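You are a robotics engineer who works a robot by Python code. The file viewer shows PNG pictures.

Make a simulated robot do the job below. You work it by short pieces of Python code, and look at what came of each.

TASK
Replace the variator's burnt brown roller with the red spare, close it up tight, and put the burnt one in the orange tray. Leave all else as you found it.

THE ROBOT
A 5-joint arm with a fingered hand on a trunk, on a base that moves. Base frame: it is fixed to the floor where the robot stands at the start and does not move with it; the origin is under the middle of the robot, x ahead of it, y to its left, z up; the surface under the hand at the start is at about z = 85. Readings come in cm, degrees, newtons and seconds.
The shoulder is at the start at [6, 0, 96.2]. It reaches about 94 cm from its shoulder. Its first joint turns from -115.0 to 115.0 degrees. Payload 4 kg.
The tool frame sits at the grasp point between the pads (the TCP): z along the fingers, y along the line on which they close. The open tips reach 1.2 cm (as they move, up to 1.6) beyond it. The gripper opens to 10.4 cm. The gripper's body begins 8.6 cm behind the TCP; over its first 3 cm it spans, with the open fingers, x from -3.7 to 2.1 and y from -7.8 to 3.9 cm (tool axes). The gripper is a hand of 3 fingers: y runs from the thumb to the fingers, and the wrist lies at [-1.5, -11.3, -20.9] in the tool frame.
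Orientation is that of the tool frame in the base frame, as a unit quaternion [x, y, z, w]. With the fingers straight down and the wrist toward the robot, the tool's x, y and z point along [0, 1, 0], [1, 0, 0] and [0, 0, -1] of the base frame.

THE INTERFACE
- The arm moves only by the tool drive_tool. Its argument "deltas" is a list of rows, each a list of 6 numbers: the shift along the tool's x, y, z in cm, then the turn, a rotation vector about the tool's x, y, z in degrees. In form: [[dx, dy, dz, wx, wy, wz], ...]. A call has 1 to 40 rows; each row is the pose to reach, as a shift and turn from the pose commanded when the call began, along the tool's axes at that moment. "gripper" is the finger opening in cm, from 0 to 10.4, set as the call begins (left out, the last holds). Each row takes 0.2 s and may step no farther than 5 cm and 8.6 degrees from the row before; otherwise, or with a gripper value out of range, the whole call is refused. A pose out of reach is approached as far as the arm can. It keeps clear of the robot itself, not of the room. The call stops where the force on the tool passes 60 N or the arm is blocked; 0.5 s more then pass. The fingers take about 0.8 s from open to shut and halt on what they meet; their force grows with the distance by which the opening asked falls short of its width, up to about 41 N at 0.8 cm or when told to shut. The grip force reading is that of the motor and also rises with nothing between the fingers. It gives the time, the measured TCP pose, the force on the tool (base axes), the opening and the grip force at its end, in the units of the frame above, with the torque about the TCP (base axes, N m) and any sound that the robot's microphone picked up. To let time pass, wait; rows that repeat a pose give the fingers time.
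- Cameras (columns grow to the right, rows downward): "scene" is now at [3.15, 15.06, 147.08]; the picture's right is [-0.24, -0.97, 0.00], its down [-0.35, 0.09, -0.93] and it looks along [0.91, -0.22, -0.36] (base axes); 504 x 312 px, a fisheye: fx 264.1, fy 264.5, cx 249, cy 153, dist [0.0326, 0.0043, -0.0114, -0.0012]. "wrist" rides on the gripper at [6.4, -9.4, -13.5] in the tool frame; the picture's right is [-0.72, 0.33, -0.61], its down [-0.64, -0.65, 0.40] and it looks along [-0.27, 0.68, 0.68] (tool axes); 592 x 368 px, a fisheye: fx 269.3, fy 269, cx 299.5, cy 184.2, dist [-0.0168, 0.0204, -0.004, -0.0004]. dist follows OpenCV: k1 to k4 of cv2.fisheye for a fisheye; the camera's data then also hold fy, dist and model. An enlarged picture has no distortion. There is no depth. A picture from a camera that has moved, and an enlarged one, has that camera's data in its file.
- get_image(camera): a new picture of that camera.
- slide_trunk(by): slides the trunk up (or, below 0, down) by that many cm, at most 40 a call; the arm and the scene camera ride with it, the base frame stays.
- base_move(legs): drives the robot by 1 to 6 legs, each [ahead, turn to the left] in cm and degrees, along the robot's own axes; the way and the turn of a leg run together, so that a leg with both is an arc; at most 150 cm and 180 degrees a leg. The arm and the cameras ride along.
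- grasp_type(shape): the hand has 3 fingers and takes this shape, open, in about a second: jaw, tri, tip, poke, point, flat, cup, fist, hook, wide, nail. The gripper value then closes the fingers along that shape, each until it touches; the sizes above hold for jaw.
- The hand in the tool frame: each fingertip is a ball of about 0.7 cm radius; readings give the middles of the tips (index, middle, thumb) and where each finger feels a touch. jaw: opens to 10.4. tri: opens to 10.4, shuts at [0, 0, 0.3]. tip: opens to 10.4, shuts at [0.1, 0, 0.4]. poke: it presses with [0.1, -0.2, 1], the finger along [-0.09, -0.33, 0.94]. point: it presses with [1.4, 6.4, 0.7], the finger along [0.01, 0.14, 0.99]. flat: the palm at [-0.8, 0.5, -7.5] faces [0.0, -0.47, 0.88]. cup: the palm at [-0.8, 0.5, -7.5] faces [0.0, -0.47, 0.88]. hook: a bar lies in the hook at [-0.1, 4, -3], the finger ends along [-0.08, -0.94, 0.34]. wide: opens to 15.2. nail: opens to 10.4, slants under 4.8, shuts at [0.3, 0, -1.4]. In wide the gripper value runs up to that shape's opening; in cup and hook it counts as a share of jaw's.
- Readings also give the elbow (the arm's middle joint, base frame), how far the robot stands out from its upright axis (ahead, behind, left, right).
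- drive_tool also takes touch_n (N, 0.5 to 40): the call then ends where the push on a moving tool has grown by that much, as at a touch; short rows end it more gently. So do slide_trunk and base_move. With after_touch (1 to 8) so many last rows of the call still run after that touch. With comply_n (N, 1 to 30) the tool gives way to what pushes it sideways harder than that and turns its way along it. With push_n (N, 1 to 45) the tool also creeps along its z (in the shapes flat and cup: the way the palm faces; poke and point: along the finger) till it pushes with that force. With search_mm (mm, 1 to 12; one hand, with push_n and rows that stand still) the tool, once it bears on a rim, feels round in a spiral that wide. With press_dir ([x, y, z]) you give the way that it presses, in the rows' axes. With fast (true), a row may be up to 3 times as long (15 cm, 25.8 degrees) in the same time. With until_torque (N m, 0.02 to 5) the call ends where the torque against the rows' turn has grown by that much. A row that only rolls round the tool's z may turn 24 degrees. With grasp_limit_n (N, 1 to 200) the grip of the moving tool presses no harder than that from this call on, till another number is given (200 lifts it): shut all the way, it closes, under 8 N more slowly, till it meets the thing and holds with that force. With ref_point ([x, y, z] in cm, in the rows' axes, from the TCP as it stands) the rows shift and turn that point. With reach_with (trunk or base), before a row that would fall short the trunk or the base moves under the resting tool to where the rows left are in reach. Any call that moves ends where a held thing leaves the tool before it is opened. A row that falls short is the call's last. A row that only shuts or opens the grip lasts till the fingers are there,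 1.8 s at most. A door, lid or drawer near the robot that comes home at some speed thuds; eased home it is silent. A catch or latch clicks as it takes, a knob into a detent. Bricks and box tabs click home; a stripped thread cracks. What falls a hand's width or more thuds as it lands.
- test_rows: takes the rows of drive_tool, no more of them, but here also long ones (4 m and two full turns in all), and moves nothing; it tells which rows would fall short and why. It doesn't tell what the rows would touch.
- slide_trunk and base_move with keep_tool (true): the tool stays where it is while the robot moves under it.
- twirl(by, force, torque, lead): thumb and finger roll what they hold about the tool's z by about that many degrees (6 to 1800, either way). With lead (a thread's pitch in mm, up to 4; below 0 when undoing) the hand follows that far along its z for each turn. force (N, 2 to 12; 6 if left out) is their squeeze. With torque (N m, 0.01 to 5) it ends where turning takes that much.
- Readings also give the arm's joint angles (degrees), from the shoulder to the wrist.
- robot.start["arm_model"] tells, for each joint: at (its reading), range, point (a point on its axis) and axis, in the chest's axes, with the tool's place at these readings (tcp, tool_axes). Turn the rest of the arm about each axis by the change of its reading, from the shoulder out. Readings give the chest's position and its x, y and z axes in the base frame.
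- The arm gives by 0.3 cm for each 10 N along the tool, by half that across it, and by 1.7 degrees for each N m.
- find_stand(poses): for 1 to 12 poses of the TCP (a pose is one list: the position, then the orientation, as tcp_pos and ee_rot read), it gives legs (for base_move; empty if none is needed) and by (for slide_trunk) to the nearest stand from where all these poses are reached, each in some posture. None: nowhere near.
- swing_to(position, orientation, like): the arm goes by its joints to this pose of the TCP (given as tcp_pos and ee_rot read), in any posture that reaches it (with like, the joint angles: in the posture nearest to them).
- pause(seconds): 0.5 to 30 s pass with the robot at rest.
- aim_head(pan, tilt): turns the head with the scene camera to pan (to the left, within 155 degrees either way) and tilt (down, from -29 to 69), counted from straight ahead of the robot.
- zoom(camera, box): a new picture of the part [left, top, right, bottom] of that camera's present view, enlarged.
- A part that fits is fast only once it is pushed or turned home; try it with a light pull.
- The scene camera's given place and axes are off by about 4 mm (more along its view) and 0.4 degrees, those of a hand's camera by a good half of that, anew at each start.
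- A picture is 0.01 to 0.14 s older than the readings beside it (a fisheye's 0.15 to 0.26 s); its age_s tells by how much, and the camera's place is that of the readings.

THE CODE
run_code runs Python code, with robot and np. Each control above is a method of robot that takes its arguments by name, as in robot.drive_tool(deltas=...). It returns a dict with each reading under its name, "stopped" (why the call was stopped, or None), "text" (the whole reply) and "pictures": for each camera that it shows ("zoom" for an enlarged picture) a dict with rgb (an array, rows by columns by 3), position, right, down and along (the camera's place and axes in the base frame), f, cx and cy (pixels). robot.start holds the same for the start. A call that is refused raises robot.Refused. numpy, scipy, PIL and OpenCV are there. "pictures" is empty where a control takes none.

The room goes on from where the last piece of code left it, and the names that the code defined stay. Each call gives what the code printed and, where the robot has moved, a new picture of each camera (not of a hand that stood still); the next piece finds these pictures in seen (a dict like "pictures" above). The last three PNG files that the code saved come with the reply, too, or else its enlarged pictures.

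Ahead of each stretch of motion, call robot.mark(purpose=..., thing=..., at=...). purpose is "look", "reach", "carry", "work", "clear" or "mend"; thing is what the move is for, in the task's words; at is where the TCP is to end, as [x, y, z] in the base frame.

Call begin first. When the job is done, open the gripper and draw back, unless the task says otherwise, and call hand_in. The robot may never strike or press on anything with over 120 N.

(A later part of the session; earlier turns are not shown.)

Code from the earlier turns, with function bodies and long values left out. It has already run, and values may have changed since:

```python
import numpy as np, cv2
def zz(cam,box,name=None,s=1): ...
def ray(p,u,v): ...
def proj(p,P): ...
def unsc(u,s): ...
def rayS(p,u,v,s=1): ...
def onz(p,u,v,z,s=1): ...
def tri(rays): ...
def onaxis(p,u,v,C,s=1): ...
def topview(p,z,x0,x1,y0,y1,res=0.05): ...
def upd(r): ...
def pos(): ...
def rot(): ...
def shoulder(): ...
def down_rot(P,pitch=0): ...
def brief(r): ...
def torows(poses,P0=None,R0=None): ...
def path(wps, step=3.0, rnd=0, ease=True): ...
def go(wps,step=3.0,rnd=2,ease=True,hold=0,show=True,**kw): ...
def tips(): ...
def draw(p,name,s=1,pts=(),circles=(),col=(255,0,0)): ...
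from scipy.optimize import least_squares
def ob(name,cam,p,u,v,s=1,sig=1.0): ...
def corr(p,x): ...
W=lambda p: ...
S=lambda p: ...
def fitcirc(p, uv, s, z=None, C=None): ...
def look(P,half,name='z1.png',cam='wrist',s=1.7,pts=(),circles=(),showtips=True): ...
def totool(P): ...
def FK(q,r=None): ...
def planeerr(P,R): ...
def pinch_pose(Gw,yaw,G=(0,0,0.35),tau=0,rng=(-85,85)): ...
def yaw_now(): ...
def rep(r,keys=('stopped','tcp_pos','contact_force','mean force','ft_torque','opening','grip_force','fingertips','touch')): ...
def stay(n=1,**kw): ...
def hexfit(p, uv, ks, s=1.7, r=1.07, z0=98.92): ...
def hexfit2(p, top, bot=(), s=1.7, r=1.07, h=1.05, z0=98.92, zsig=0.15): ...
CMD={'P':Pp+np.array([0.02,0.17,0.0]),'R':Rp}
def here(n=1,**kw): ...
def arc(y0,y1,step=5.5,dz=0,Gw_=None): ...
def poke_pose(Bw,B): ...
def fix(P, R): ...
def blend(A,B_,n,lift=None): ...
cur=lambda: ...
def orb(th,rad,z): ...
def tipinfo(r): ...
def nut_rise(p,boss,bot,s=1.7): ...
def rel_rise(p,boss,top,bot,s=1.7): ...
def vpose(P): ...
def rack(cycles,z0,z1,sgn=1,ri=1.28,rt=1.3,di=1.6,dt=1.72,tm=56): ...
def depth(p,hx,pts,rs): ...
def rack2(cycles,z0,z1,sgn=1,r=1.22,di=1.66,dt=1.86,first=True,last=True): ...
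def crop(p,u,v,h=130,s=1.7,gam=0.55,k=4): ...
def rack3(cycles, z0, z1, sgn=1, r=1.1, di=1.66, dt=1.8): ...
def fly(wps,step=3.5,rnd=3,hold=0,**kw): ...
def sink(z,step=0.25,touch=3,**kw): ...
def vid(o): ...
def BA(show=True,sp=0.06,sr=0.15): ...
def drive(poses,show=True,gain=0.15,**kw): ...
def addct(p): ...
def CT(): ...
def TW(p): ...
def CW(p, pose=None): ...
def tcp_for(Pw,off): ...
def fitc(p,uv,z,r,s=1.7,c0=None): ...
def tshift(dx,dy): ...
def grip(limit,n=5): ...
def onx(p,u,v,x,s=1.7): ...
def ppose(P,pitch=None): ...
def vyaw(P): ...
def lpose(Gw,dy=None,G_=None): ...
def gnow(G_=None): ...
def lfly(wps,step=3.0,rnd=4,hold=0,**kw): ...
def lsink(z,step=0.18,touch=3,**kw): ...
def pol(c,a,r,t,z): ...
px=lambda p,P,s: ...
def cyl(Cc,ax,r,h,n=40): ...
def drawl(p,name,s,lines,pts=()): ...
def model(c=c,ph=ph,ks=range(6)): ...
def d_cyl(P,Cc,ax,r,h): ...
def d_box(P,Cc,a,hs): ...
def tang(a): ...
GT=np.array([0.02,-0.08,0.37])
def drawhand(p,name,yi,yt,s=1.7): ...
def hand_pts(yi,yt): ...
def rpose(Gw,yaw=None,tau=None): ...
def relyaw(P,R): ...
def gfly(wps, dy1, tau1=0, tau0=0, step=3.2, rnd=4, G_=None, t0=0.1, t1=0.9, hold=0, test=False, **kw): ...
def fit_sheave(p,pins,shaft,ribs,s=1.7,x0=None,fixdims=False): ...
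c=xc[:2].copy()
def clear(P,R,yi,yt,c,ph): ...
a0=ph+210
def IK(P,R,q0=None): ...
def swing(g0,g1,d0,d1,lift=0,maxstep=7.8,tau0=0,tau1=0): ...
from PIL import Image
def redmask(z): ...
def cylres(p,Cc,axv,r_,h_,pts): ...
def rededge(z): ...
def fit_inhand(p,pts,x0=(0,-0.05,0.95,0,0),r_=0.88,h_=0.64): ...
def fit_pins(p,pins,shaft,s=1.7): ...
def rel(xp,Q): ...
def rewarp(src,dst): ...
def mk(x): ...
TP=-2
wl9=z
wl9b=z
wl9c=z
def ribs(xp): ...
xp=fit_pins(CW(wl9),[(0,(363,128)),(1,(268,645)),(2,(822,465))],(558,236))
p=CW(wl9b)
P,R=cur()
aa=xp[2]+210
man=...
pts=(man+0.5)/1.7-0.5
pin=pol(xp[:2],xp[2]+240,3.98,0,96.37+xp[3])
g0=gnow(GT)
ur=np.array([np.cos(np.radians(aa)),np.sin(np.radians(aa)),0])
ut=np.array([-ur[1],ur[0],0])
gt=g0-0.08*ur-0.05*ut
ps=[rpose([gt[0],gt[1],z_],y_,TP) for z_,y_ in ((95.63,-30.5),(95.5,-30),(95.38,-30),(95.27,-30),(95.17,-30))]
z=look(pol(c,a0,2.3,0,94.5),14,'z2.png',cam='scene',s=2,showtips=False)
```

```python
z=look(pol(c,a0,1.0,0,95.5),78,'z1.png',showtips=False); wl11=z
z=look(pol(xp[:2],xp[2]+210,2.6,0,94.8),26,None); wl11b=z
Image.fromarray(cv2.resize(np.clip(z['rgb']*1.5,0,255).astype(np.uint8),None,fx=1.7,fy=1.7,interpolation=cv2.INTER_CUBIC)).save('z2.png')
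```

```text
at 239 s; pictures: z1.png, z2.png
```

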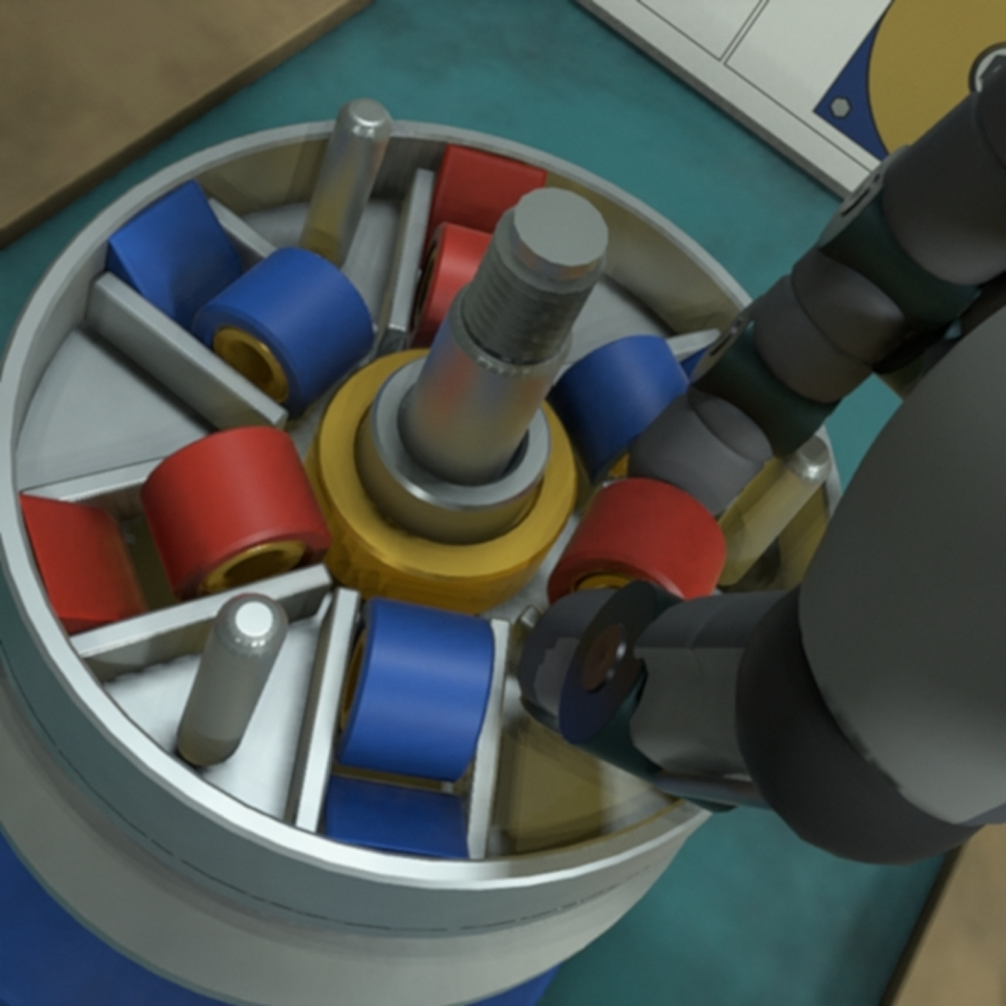

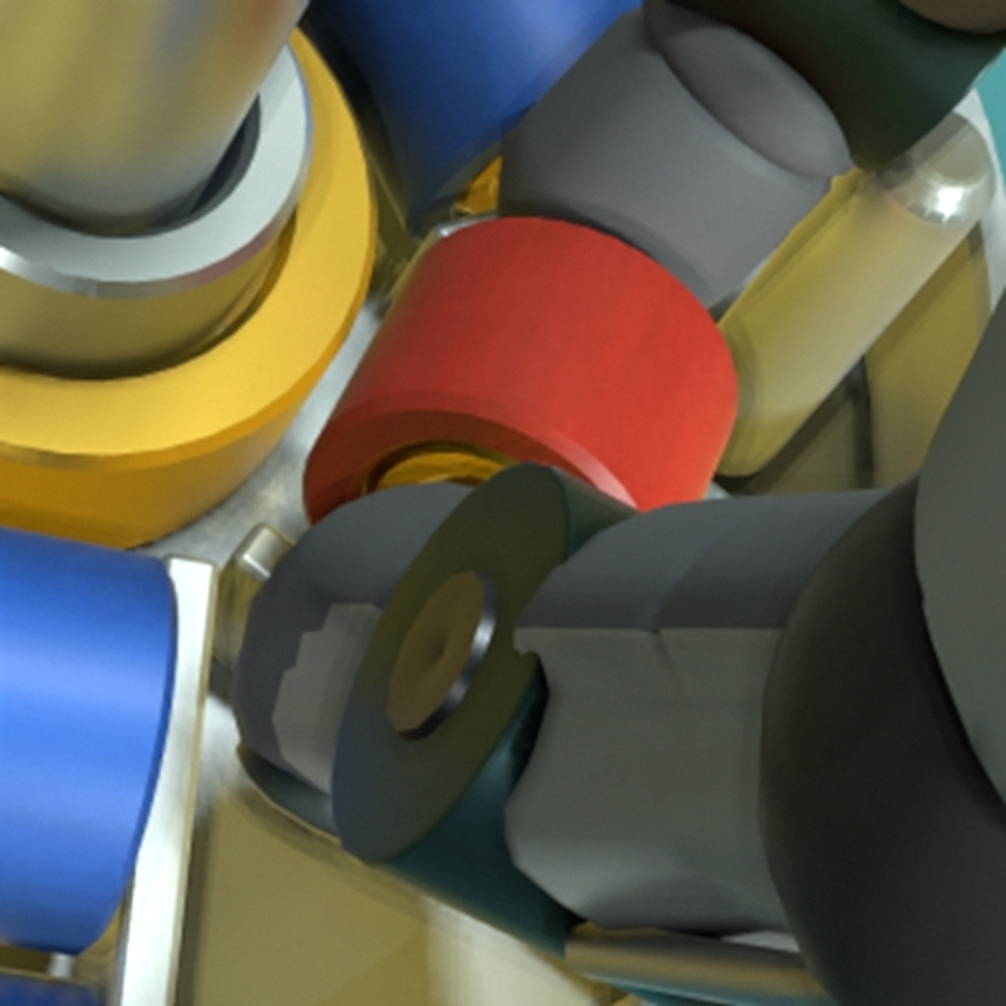

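```python
xp=fit_pins(CW(wl11),[(0,(366,113)),(1,(253,617)),(2,(812,458))],(560,227))
p=CW(wl11b); P,R=cur(); aa=xp[2]+210
man=np.array([(309,522),(304,495),(308,465),(325,432),(345,395),(385,322),(420,262),(440,240),(470,224),(510,216),(550,219),(600,232),(650,258),(690,290),(720,330),(737,375),(735,410),(720,455),(703,497)],float)
pts=(man+0.5)/1.7-0.5
for zc in (94.9,95.0,95.1,95.2):
    f=lambda x: cylres(p,*mk([x[0],x[1],zc,x[2]*30,x[3]*30]),x[4],x[5],pts)
    o=least_squares(f,[2.7,0,0.1,0,0.88,0.64],jac=lambda x:np.array([(f(x+e*0.01)-f(x-e*0.01))/0.02 for e in np.eye(6)]).T)
    x=o.x; Cc,axv=mk([x[0],x[1],zc,x[2]*30,x[3]*30]); print(zc,x[:2],x[2:4]*30,x[4:],np.abs(o.fun).max().round(1),'tool',R.inv().apply(Cc-P))
    if zc==95.1: drawl(p,'z1.png',1.7,cyl(Cc,axv,x[4],x[5])+ribs(xp)+[cyl(Cc,axv,0.5,0.66)[0]])
drawl(CW(wl11),'z2.png',1.7,ribs(xp)+[[Q+[0,0,xp[3]] for Q in L] for L in model(xp[:2],xp[2],[0,1,2,4,5]) if len(L)>2],[P+R.apply([0.23,1.9,0.55])])
T=P+R.apply([0.23,1.9,0.55]); print(rel(xp,T), rel([xp[0],xp[1],xp[2]+60,xp[3]],T), rel(xp,P+R.apply([0.1,1.47,0.39])), rel(xp,P+R.apply([0.07,-1.53,0.26])))
```

```text
[65.64 -3.41 18.41  0.01] [ 2.   2.9 -3.8  2.  -3.4 -4.2  5.2 -0.9]
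94.9 [2.67 0.14] [ 8.8  -7.57] [0.9  0.66] 0.9 tool [-0.16  0.14  0.96]
95.0 [2.67 0.07] [ 8.8  -7.58] [0.89 0.66] 0.9 tool [-0.12  0.08  0.87]
95.1 [2.67 0.  ] [ 8.8  -7.58] [0.88 0.66] 0.9 tool [-0.07  0.02  0.78]
95.2 [ 2.68 -0.06] [ 8.8  -7.58] [0.88 0.65] 0.9 tool [-0.03 -0.04  0.68]
[ 2.09  1.79 95.48] [ 2.6  -0.91 95.48] [ 2.35  1.4  95.57] [ 3.01 -1.52 95.58]
at 239 s; pictures: z1.png, z2.png
```

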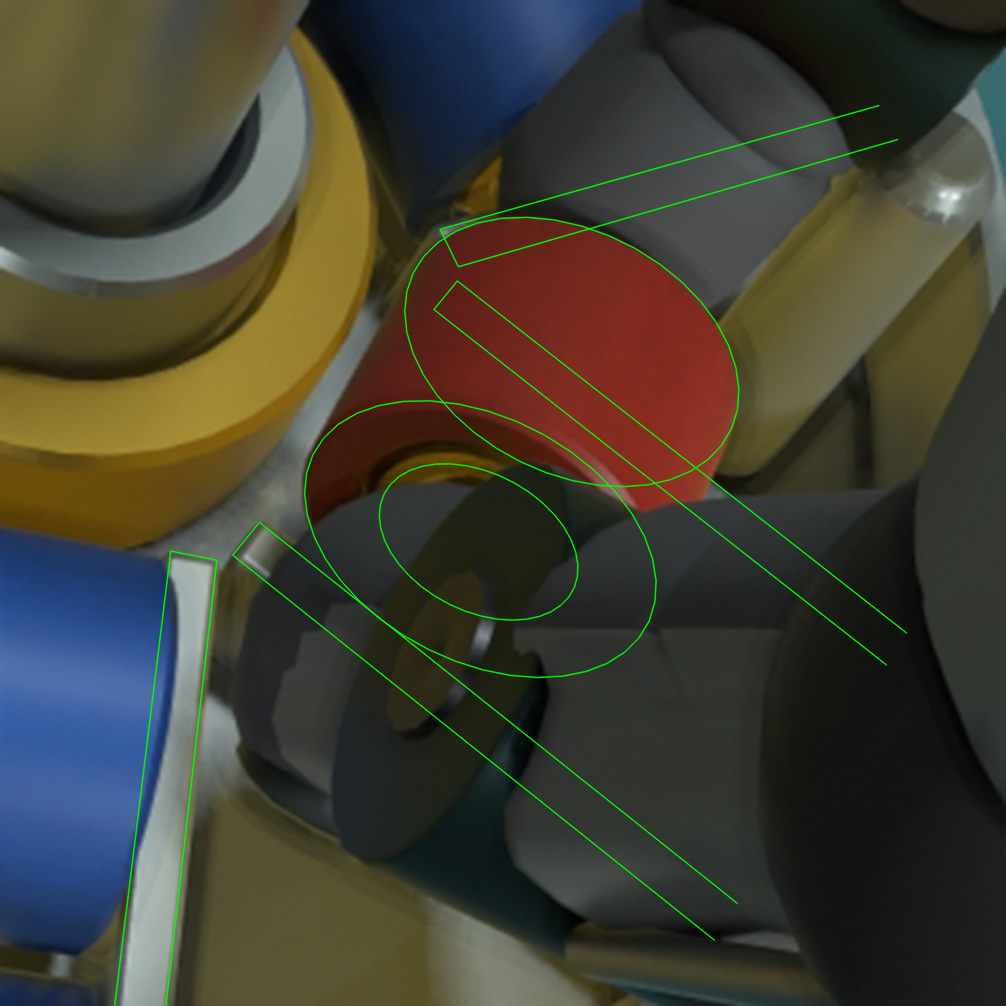

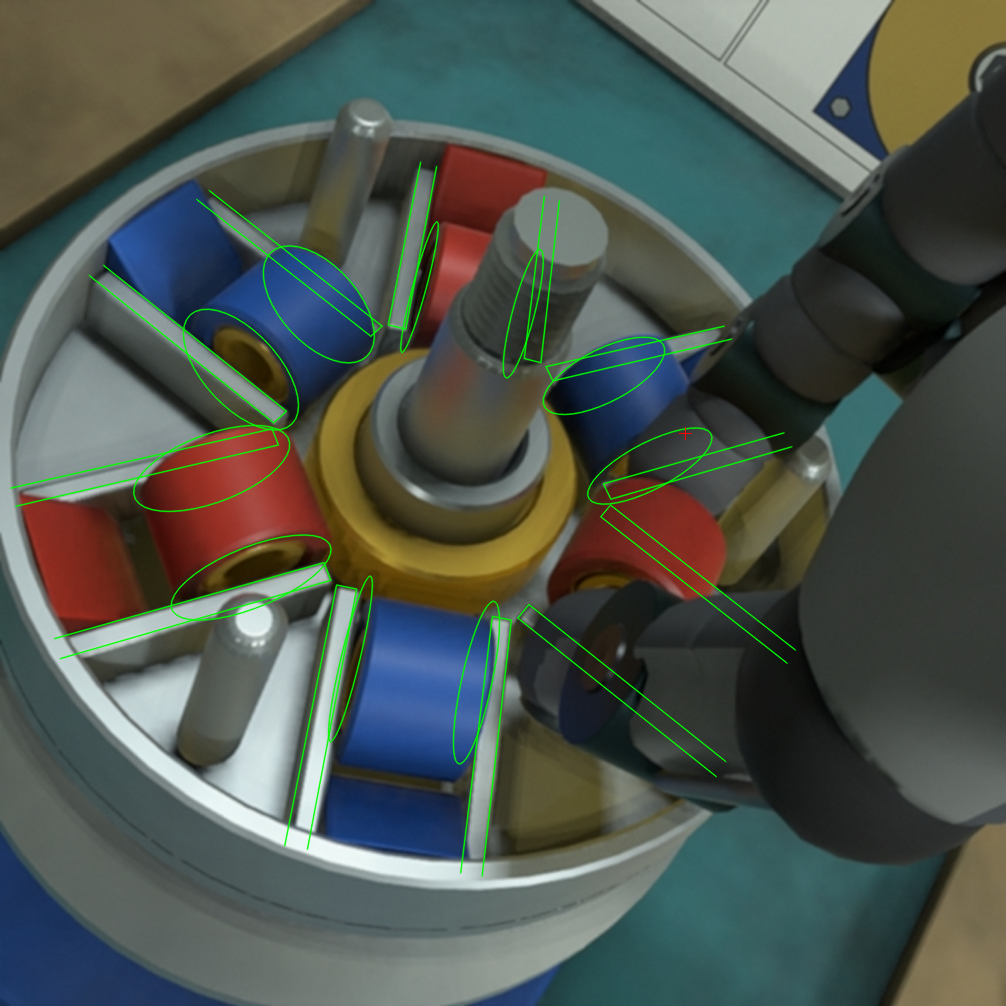

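```python
g0=gnow(GT); ur=np.array([np.cos(np.radians(aa)),np.sin(np.radians(aa)),0]); ut=np.array([-ur[1],ur[0],0])
g1=g0+0.05*ut+0.03*ur+[0,0,0.2]
robot.mark(purpose='mend',thing='red spare roller',at=[float(v) for v in rpose(g1,-28,0)[0]])
r=drive([rpose(g0+[0,0,0.14],-29,-1),rpose(g1,-28,0)],gain=0)
r=grip(5,3)
z=look(pol(c,a0,1.0,0,95.5),78,'z1.png',showtips=False); wl12=z
z=look(pol(xp[:2],xp[2]+210,2.6,0,94.8),26,None); wl12b=z
Image.fromarray(cv2.resize(np.clip(z['rgb']*1.5,0,255).astype(np.uint8),None,fx=1.7,fy=1.7,interpolation=cv2.INTER_CUBIC)).save('z2.png')
```

```text
err [-0.09  0.04 -0.04] [-0.23 -0.12  0.04]
t 239.7 yaw -28.1 {'tcp_pos': [63.69, -5.55, 96.04], 'contact_force': [-0.2, -0.5, 1.6], 'ft_torque': [-0.03, 0.0, 0.02], 'opening': 1.53, 'grip_force': 0.2, 'fingertips': [[-0.01, 1.51, 0.38], [-0.94, -0.31, -5.67], [0.07, -1.53, 0.26]]} []
   err [-0.09  0.05 -0.05] [-0.25  0.15 -0.02]
t 241.1 yaw -28.0 {'tcp_pos': [63.69, -5.54, 96.03], 'contact_force': [0.7, 0.1, 0.5], 'mean force': [-0.04, 0.01, 0.56], 'ft_torque': [0.02, 0.0, 0.0], 'opening': 0.98, 'grip_force': 5.4, 'fingertips': [[0.19, 1.17, 0.4], [-0.89, -0.32, -5.49], [0.17, -1.26, 0.25]], 'touch': [[0.13, 0.73, 0.3], None, [0.08, -0.76, 0.37]]} []
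at 241 s; pictures: scene, wrist, z1.png, z2.png
```

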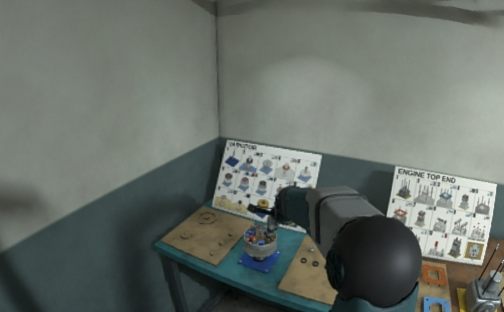

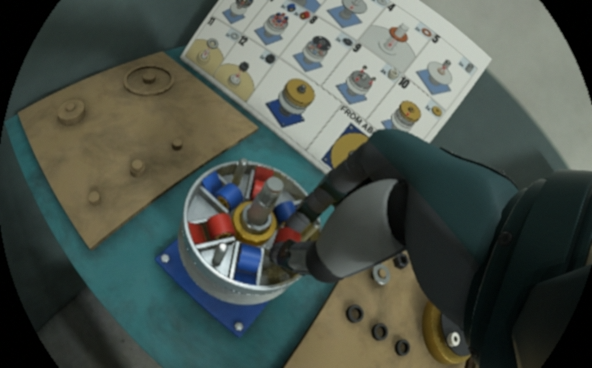

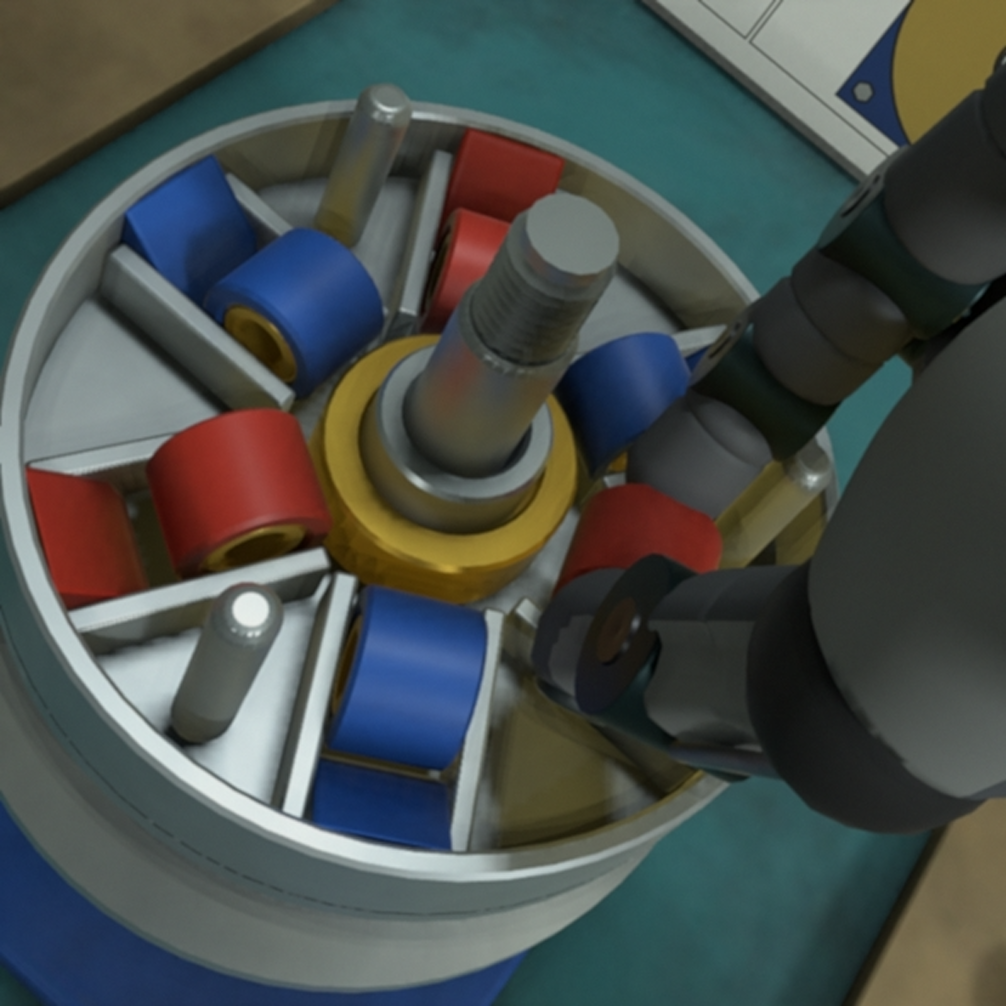

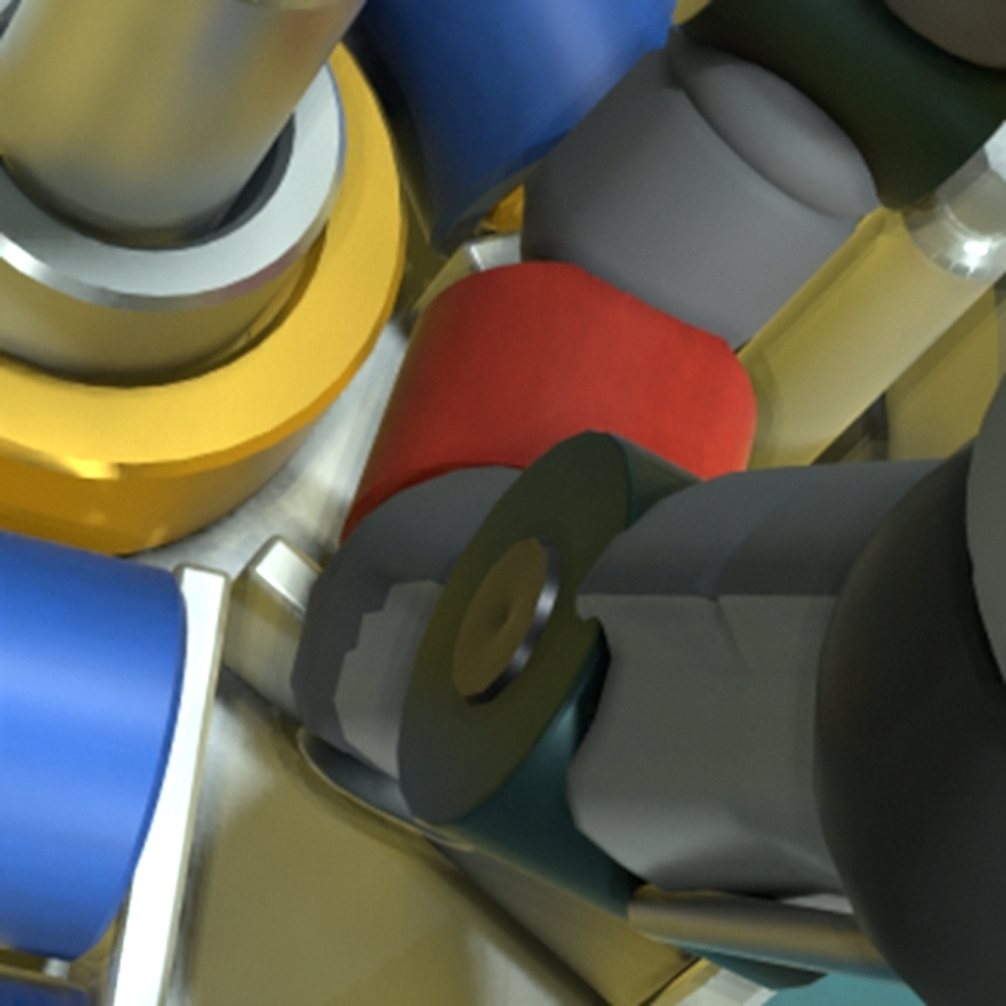

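```python
xp=fit_pins(CW(wl12),[(0,(385,99)),(1,(249,609)),(2,(812,463))],(572,235))
p=CW(wl12b); P,R=cur(); aa=xp[2]+210
def fitroller(p,man,zs,show):
    pts=(np.array(man,float)+0.5)/1.7-0.5; P,R=cur()
    for zc in zs:
        f=lambda x: np.r_[cylres(p,*mk([x[0],x[1],zc,x[2]*30,x[3]*30]),x[4],x[5],pts),(x[5]-0.65)*100]
        o=least_squares(f,[2.7,0,0.1,0,0.88,0.64],jac=lambda x:np.array([(f(x+e*0.01)-f(x-e*0.01))/0.02 for e in np.eye(6)]).T)
        x=o.x; Cc,axv=mk([x[0],x[1],zc,x[2]*30,x[3]*30]); print(zc,x[:2],x[2:4]*30,x[4:],np.abs(o.fun).max().round(1),'tool',R.inv().apply(Cc-P))
        if zc==show: drawl(p,'z1.png',1.7,cyl(Cc,axv,x[4],x[5])+ribs(xp)); keep=(Cc,axv)
    return keep
Cc,axv=fitroller(p,[(343,540),(346,522),(362,480),(385,420),(405,360),(418,325),(440,297),(475,273),(515,263),(555,262),(725,342),(745,370),(756,405),(755,440),(748,467)],(94.7,94.8,94.9,95.0,95.1,95.2),95.0)
```

```text
[65.64 -3.39 19.02 -0.  ] [ 1.   0.8 -2.6  1.5 -4.1 -2.4  5.3 -0.2]
94.7 [2.79 0.25] [ 16.69 -10.87] [0.92 0.65] 0.9 tool [-0.32  0.22  1.34]
94.8 [2.78 0.18] [ 16.7  -11.01] [0.91 0.65] 0.9 tool [-0.28  0.16  1.25]
94.9 [2.78 0.12] [ 16.74 -11.  ] [0.9  0.65] 0.9 tool [-0.24  0.09  1.16]
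95.0 [2.78 0.05] [ 16.75 -11.09] [0.9  0.65] 0.9 tool [-0.2   0.03  1.06]
95.1 [ 2.78 -0.01] [ 16.76 -11.17] [0.89 0.65] 1.0 tool [-0.15 -0.03  0.97]
95.2 [ 2.78 -0.08] [ 16.76 -11.26] [0.89 0.65] 1.0 tool [-0.11 -0.1   0.88]
at 241 s; pictures: z1.png
```

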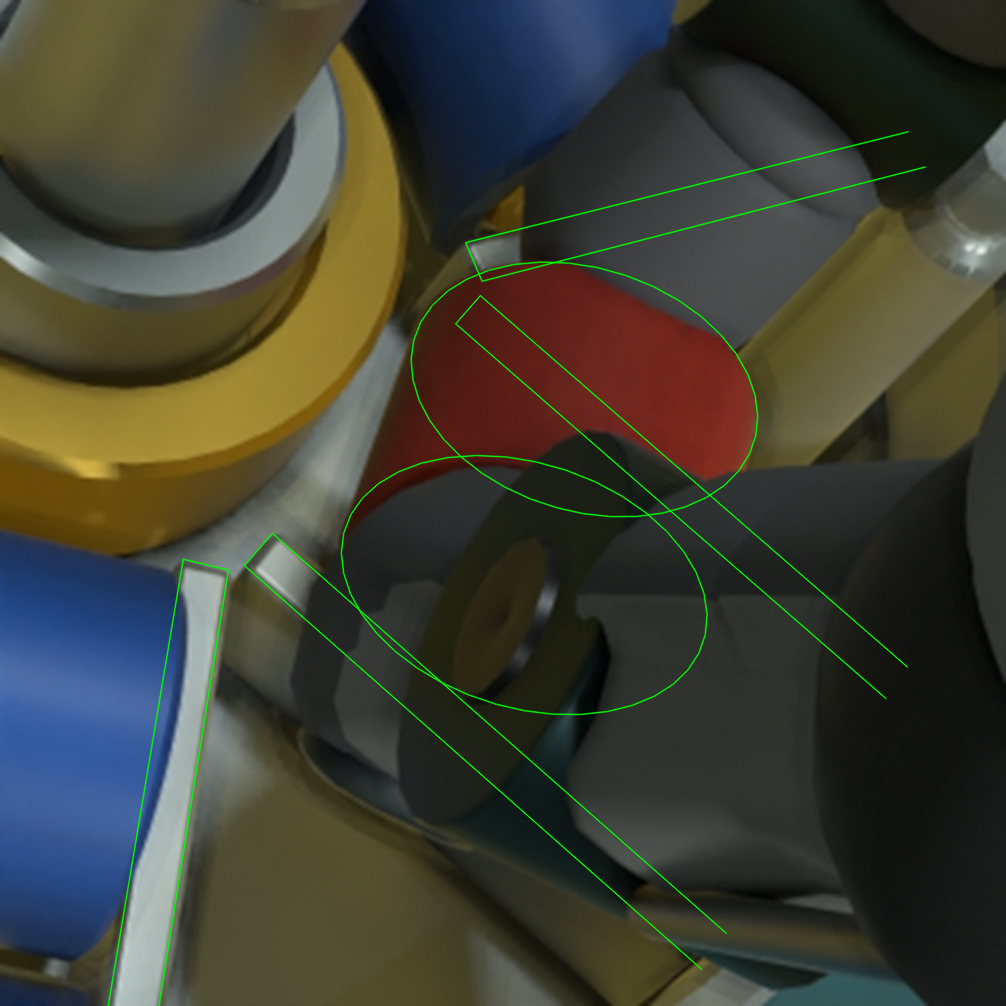

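```python
Cc,axv=mk([2.78,0.02,95.05,16.75,-11.1]); P,R=cur(); IC=R.inv().apply(Cc-P); IA=R.inv().apply(axv); print(IC,IA)
CC=xp[:2].copy(); PH=xp[2]
def rollerpose(ph_,rho,t,z_,dyaw,tilt):
    tgt=pol(CC,ph_+210,rho,t,z_)
    def f(x):
        P,R,s=pinch_pose(tgt,x[0],IC,tau=x[1]); a_=R.apply(IA)
        return [np.degrees(np.arctan2(a_[1],a_[0]))-(ph_-60+dyaw),np.degrees(np.arcsin(a_[2]))-tilt]
    x=least_squares(f,[ph_-60,0]).x; P,R,s=pinch_pose(tgt,x[0],IC,tau=x[1]); return P,R,x,s
print(rollerpose(PH,2.78,0.02,95.05,16.75,-11.1)[::2],cur()[0])
for ph_ in (38,43,48,53):
  for dy_,tl in ((3,-3),(0,0)):
    for z_ in (95.0,94.6):
        P,R,x,s=rollerpose(ph_,2.6,0.0,z_,dy_,tl); cl=clear(P,R,1.17,1.26,CC,ph_)
        print(ph_,dy_,tl,z_,x.round(1),round(s,1),{k:v for k,v in cl.items() if 'brown' not in k})
```

```text
[-0.17 -0.    1.02] [0.01 0.98 0.2 ]
(array([63.78, -5.59, 96.08]), array([-27.99,   0.13])) [63.78 -5.59 96.08]
38 3 -3 95.0 [-22.2  -8.1] 12.9 {'idx-pin': -0.11}
38 3 -3 94.6 [-22.2  -8.1] 12.9 {'idx-pin': -0.3, 'thumb-nbN': 0.14, 'thumb-ribN': 0.09}
38 0 0 95.0 [-26.  -10.9] 17.1 {'idx-pin': -0.18, 'thumb-nbN': 0.16}
38 0 0 94.6 [-26.  -10.9] 17.1 {'idx-pin': -0.4, 'thumb-nbN': 0.08, 'thumb-ribN': 0.04}
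43 3 -3 95.0 [-16.1  -8.4] 7.7 {'idx-pin': 0.02, 'thumb-nbN': 0.19}
43 3 -3 94.6 [-16.1  -8.4] 7.7 {'idx-pin': -0.14, 'thumb-nbN': 0.09, 'thumb-ribN': 0.08}
43 0 0 95.0 [-19.9 -11.2] 11.4 {'idx-pin': -0.06, 'thumb-nbN': 0.12}
43 0 0 94.6 [-19.9 -11.2] 11.4 {'idx-pin': -0.25, 'thumb-nbN': 0.02, 'thumb-ribN': 0.03}
48 3 -3 95.0 [-10.2  -8.5] 2.6 {'idx-pin': 0.14, 'thumb-nbN': 0.15}
48 3 -3 94.6 [-10.2  -8.5] 2.6 {'idx-pin': 0.03, 'thumb-nbN': 0.03, 'thumb-ribN': 0.07}
48 0 0 95.0 [-13.8 -11.4] 6.0 {'idx-pin': 0.06, 'thumb-nbN': 0.09}
48 0 0 94.6 [-13.8 -11.4] 6.0 {'idx-pin': -0.1, 'thumb-nbN': -0.04, 'thumb-ribN': 0.02}
53 3 -3 95.0 [-4.2 -8.6] -2.3 {'thumb-nbN': 0.12}
53 3 -3 94.6 [-4.2 -8.6] -2.3 {'idx-pin': 0.19, 'idx-nbF': 0.2, 'thumb-nbN': -0.03, 'thumb-ribN': 0.06}
53 0 0 95.0 [ -7.8 -11.6] 0.7 {'idx-pin': 0.17, 'thumb-nbN': 0.05}
53 0 0 94.6 [ -7.8 -11.6] 0.7 {'idx-pin': 0.05, 'thumb-nbN': -0.1, 'thumb-ribN': 0.01}
at 241 s; pictures: none, as the robot has not moved
```

```python
n=11; ps=[]
for i in range(1,n+1):
    u=i/n; u=0.5*u+0.5*(3*u*u-2*u**3)
    ps.append(rollerpose(PH+(45-PH)*u,2.78-0.13*u,0.02+0.12*u,95.05+0.05*min(1,3*u),16.75-15*u,-11.1+3*u)[:2])
ps+=[ps[-1]]
robot.mark(purpose='mend',thing='red spare roller',at=[float(v) for v in ps[-1][0]])
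r=drive(ps,touch_n=4,gain=0)
z=look(pol(c,a0,1.0,0,95.5),78,'z1.png',showtips=False); wl13=z
z=look(pol(CC,255,2.6,0,94.8),26,None); wl13b=z
Image.fromarray(cv2.resize(np.clip(z['rgb']*1.5,0,255).astype(np.uint8),None,fx=1.7,fy=1.7,interpolation=cv2.INTER_CUBIC)).save('z2.png')
z=look(pol(c,a0,2.3,0,94.5),14,'z3.png',cam='scene',s=2,showtips=False)
```

```text
err [-0.18  0.14 -0.24] [ 0.1  -0.19  0.14]
t 243.7 yaw -15.2 {'tcp_pos': [64.87, -5.76, 95.89], 'contact_force': [0.1, -1.0, 0.8], 'ft_torque': [-0.01, 0.0, -0.02], 'opening': 0.98, 'grip_force': 4.5, 'fingertips': [[0.19, 1.17, 0.4], [-0.87, -0.29, -5.59], [0.17, -1.26, 0.25]], 'touch': [[0.13, 0.71, 0.27], None, [0.11, -0.75, 0.43]]} []
at 244 s; pictures: scene, wrist, z1.png, z2.png, z3.png
```

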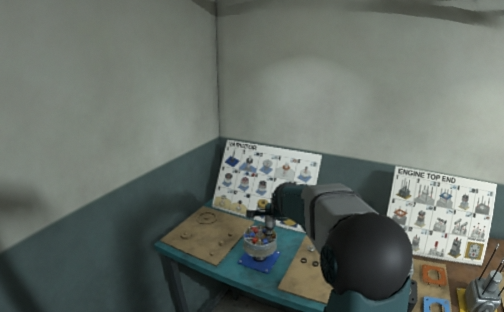

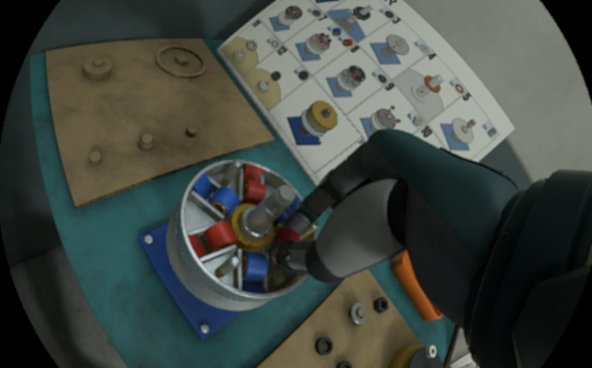

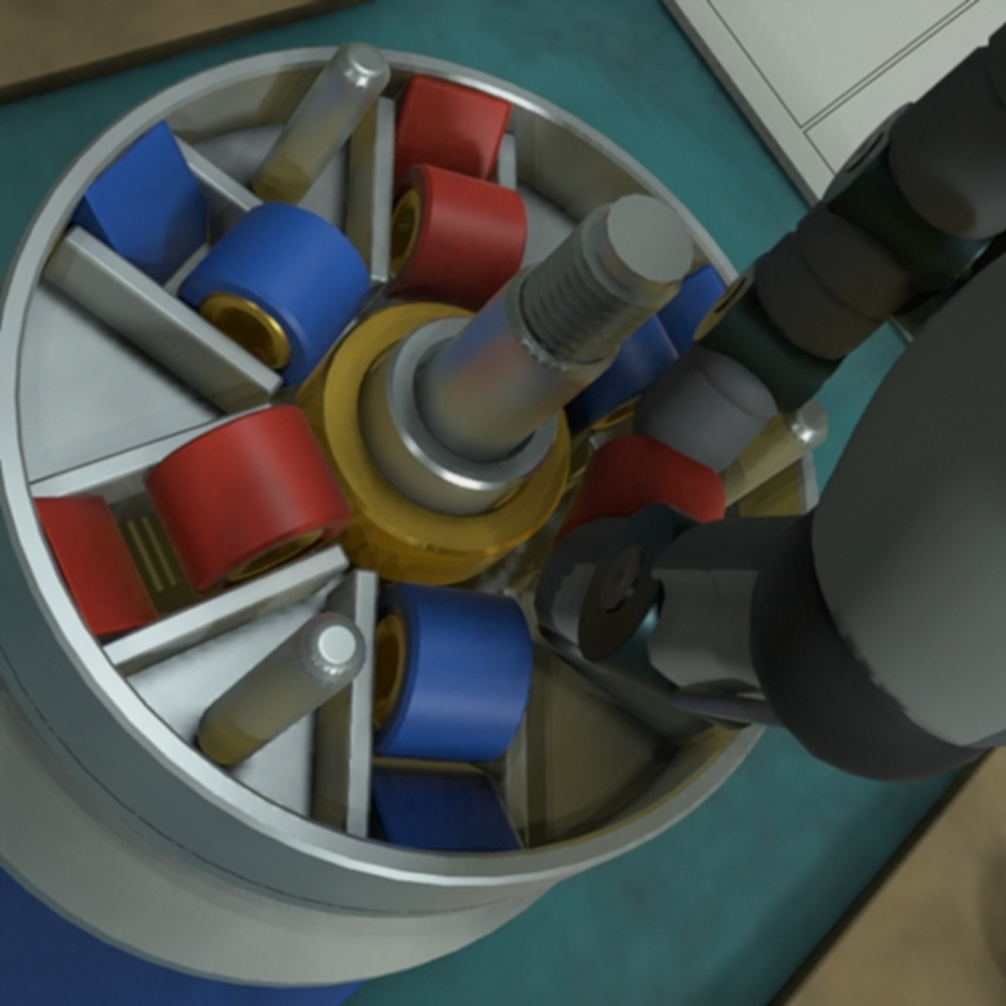

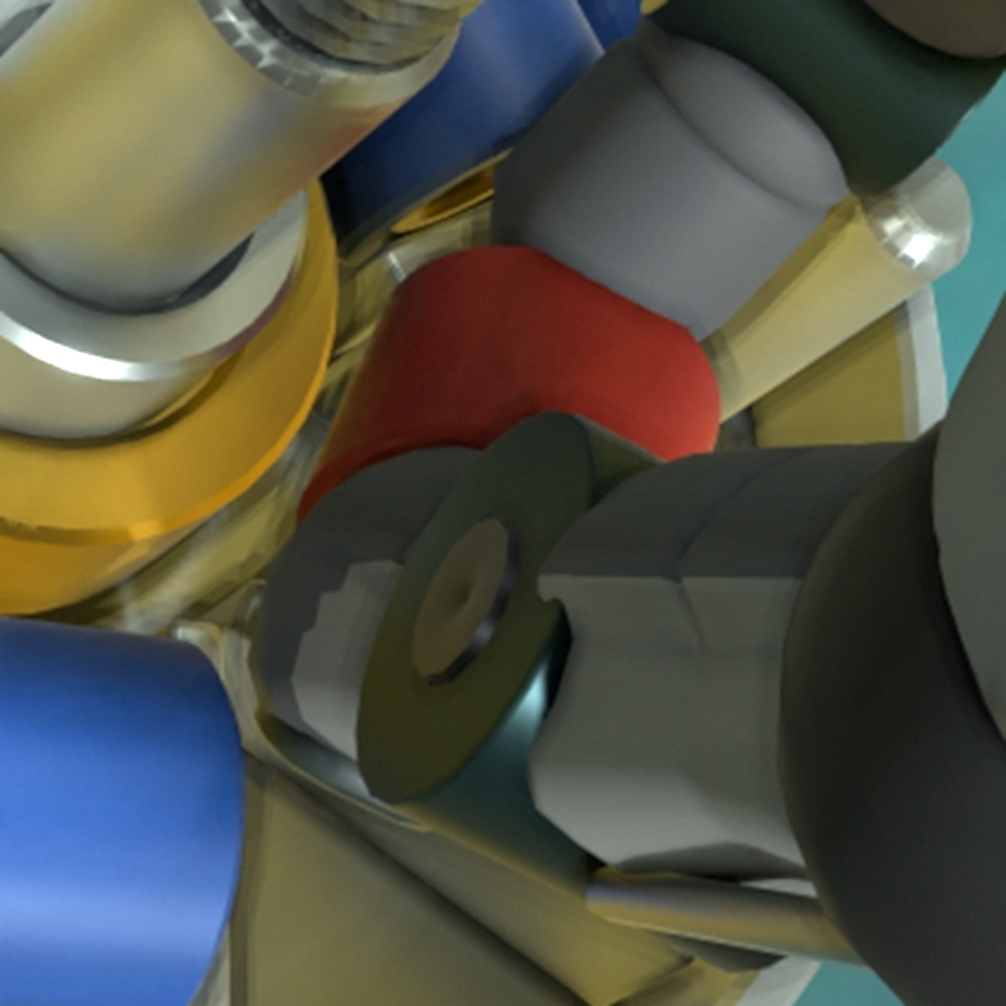

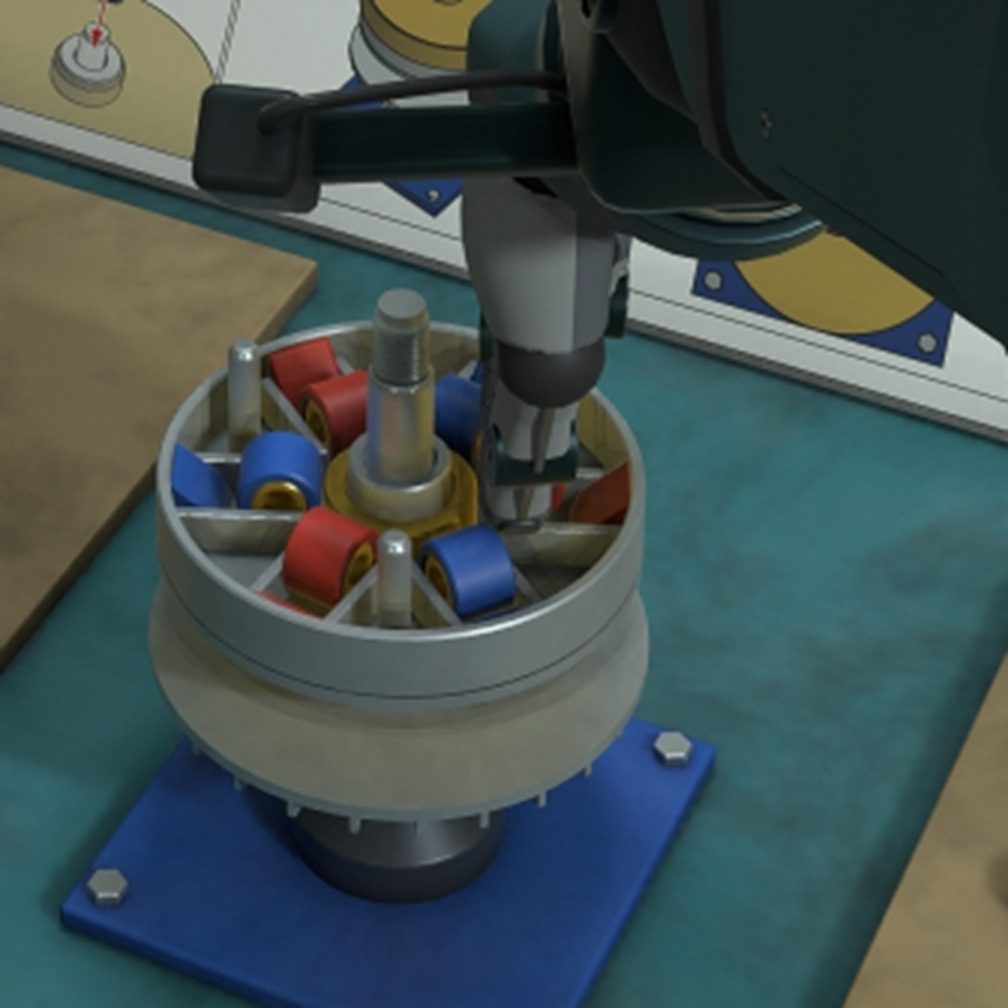

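```python
xp=fit_pins(CW(wl13),[(0,(365,62)),(1,(336,645)),(2,(808,423))],(651,238))
p=CW(wl13b); P,R=cur(); aa=xp[2]+210
a_=R.apply(IA); print(rel(xp,P+R.apply(IC)),np.degrees(np.arctan2(a_[1],a_[0]))-(xp[2]-60),np.degrees(a_[2]))
drawl(p,'z1.png',1.7,cyl(P+R.apply(IC),a_,0.89,0.65)+ribs(xp))
drawl(CW(wl13),'z2.png',1.7,ribs(xp))
```

```text
[65.74 -3.44 41.58  0.05] [ 1.6  2.6 -2.1  1.2 -1.1 -2.4  1.8 -1.6]
[ 2.61  0.18 95.05] 5.166200871814876 -8.07304591537123
at 244 s; pictures: z1.png, z2.png
```

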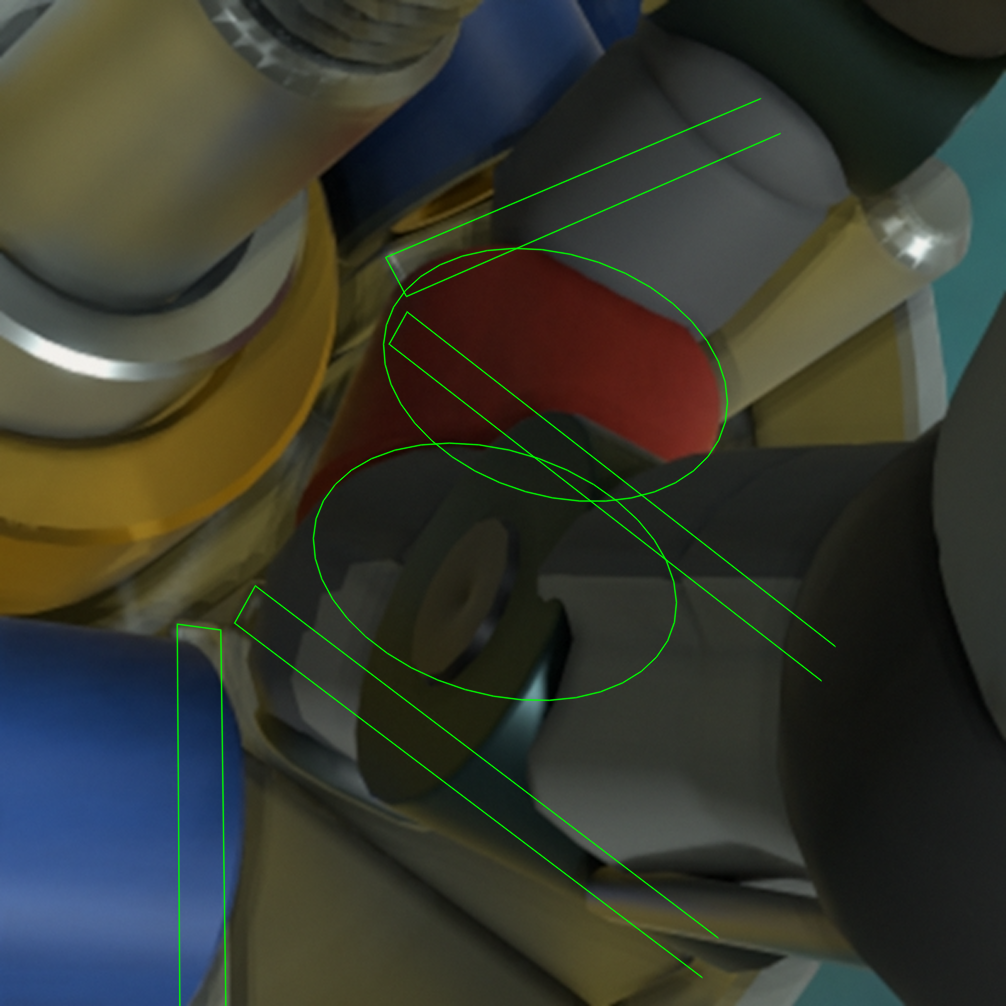

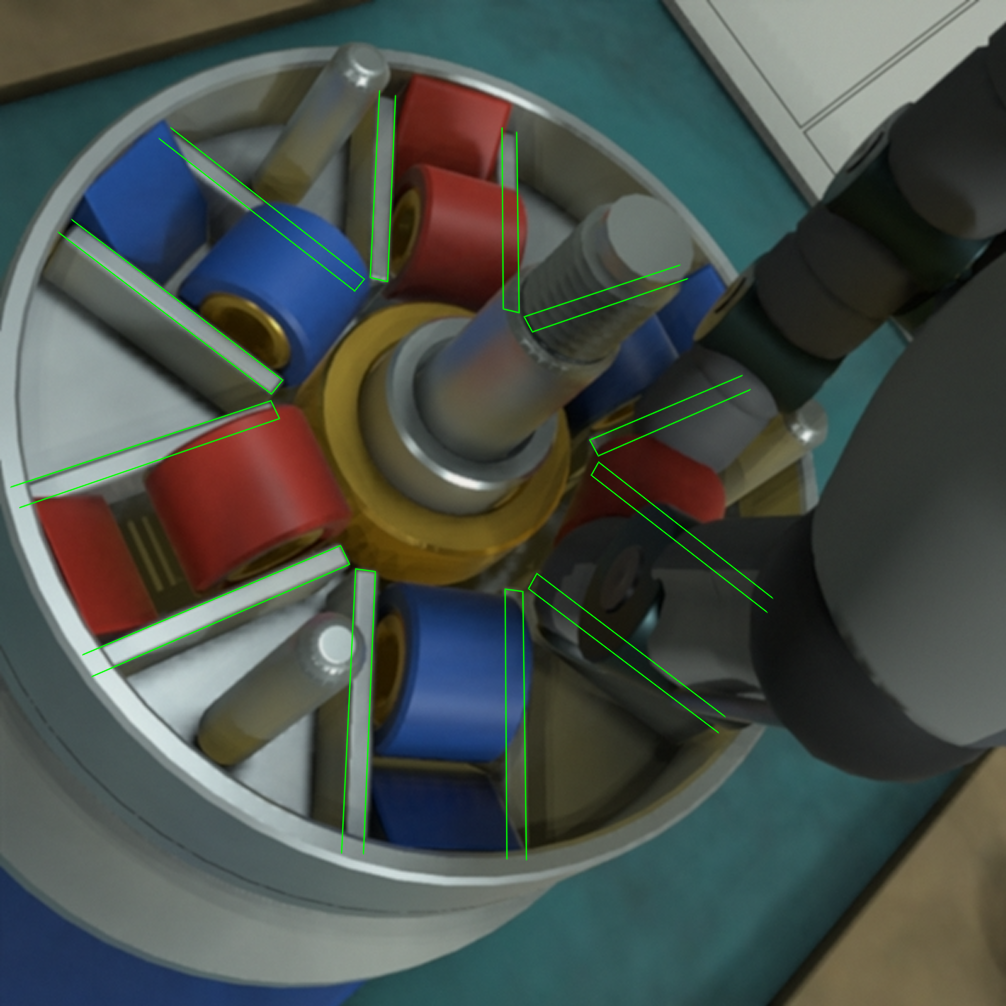

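```python
Cc,axv=fitroller(CW(wl13b),[(297,525),(300,503),(318,465),(345,405),(368,352),(385,312),(402,285),(435,259),(475,246),(520,246),(690,330),(710,358),(720,395),(719,425),(712,450)],(95.0,95.1),95.0)
P,R=cur(); IC=R.inv().apply(Cc-P); IA=R.inv().apply(axv); print(IC,IA)
CC=xp[:2].copy(); PH=xp[2]; s0=rel(xp,Cc); dy0=np.degrees(np.arctan2(axv[1],axv[0]))-(PH-60); tl0=np.degrees(np.arcsin(axv[2])); print(s0,dy0,tl0)
dz=xp[3]
seq=[(0.2,95.0),(0.5,94.92),(0.8,94.82),(1,94.7),(1,94.58),(1,94.46),(1,94.36)]
ps=[rollerpose(PH+1.0*u,s0[0],s0[1]+(0.08-s0[1])*u,z_+dz,dy0+(1-dy0)*u,tl0+(-2.5-tl0)*u)[:2] for u,z_ in seq]
for P_,R_ in ps[2::2]: print({k:v for k,v in clear(P_,R_,1.17,1.26,CC,PH+1).items() if 'brown' not in k})
robot.mark(purpose='carry',thing='red spare roller',at=[float(v) for v in ps[-1][0]])
r=drive(ps,touch_n=3,gain=0)
P,R=cur(); print(rel(xp,P+R.apply(IC)))
z=look(pol(c,a0,1.0,0,95.5),78,'z1.png',showtips=False); wl14=z
z=look(pol(c,a0,2.3,0,94.5),14,'z3.png',cam='scene',s=2,showtips=False)
```

```text
95.0 [2.57 0.2 ] [ 2.76 -5.39] [0.89 0.65] 0.8 tool [-0.14  0.01  1.08]
95.1 [2.54 0.12] [ 2.77 -5.46] [0.88 0.65] 0.7 tool [-0.09 -0.06  0.98]
[-0.14  0.01  1.08] [-0.03  0.99  0.15]
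[ 2.57  0.2  95.  ] 2.7607507976653274 -5.378296445590731
{'idx-pin': -0.05}
{'idx-pin': -0.12, 'thumb-nbN': 0.17, 'thumb-ribN': 0.18}
{'idx-pin': -0.2, 'idx-nbF': 0.2, 'idx-ribF': 0.15, 'thumb-nbN': 0.13, 'thumb-ribN': -0.03}
   cmd [64.93 -5.89 95.85]
t 245.5 yaw -15.8 {'stopped': "stopped in row 6: the force on the tool changed by as much as was asked; the commanded pose now lies on the row's line, as far along as the tool got", 'tcp_pos': [64.81, -5.83, 95.85], 'contact_force': [0.2, 1.1, 1.7], 'ft_torque': [0.01, 0.03, 0.0], 'opening': 0.98, 'grip_force': 5.0, 'fingertips': [[0.19, 1.17, 0.4], [-0.87, -0.29, -5.59], [0.17, -1.26, 0.25]], 'touch': [[0.12, 0.69, 0.31], None, [0.23, -0.94, 0.5]]} []
[ 2.57  0.13 94.72]
at 245 s; pictures: scene, wrist, z1.png, z3.png
```

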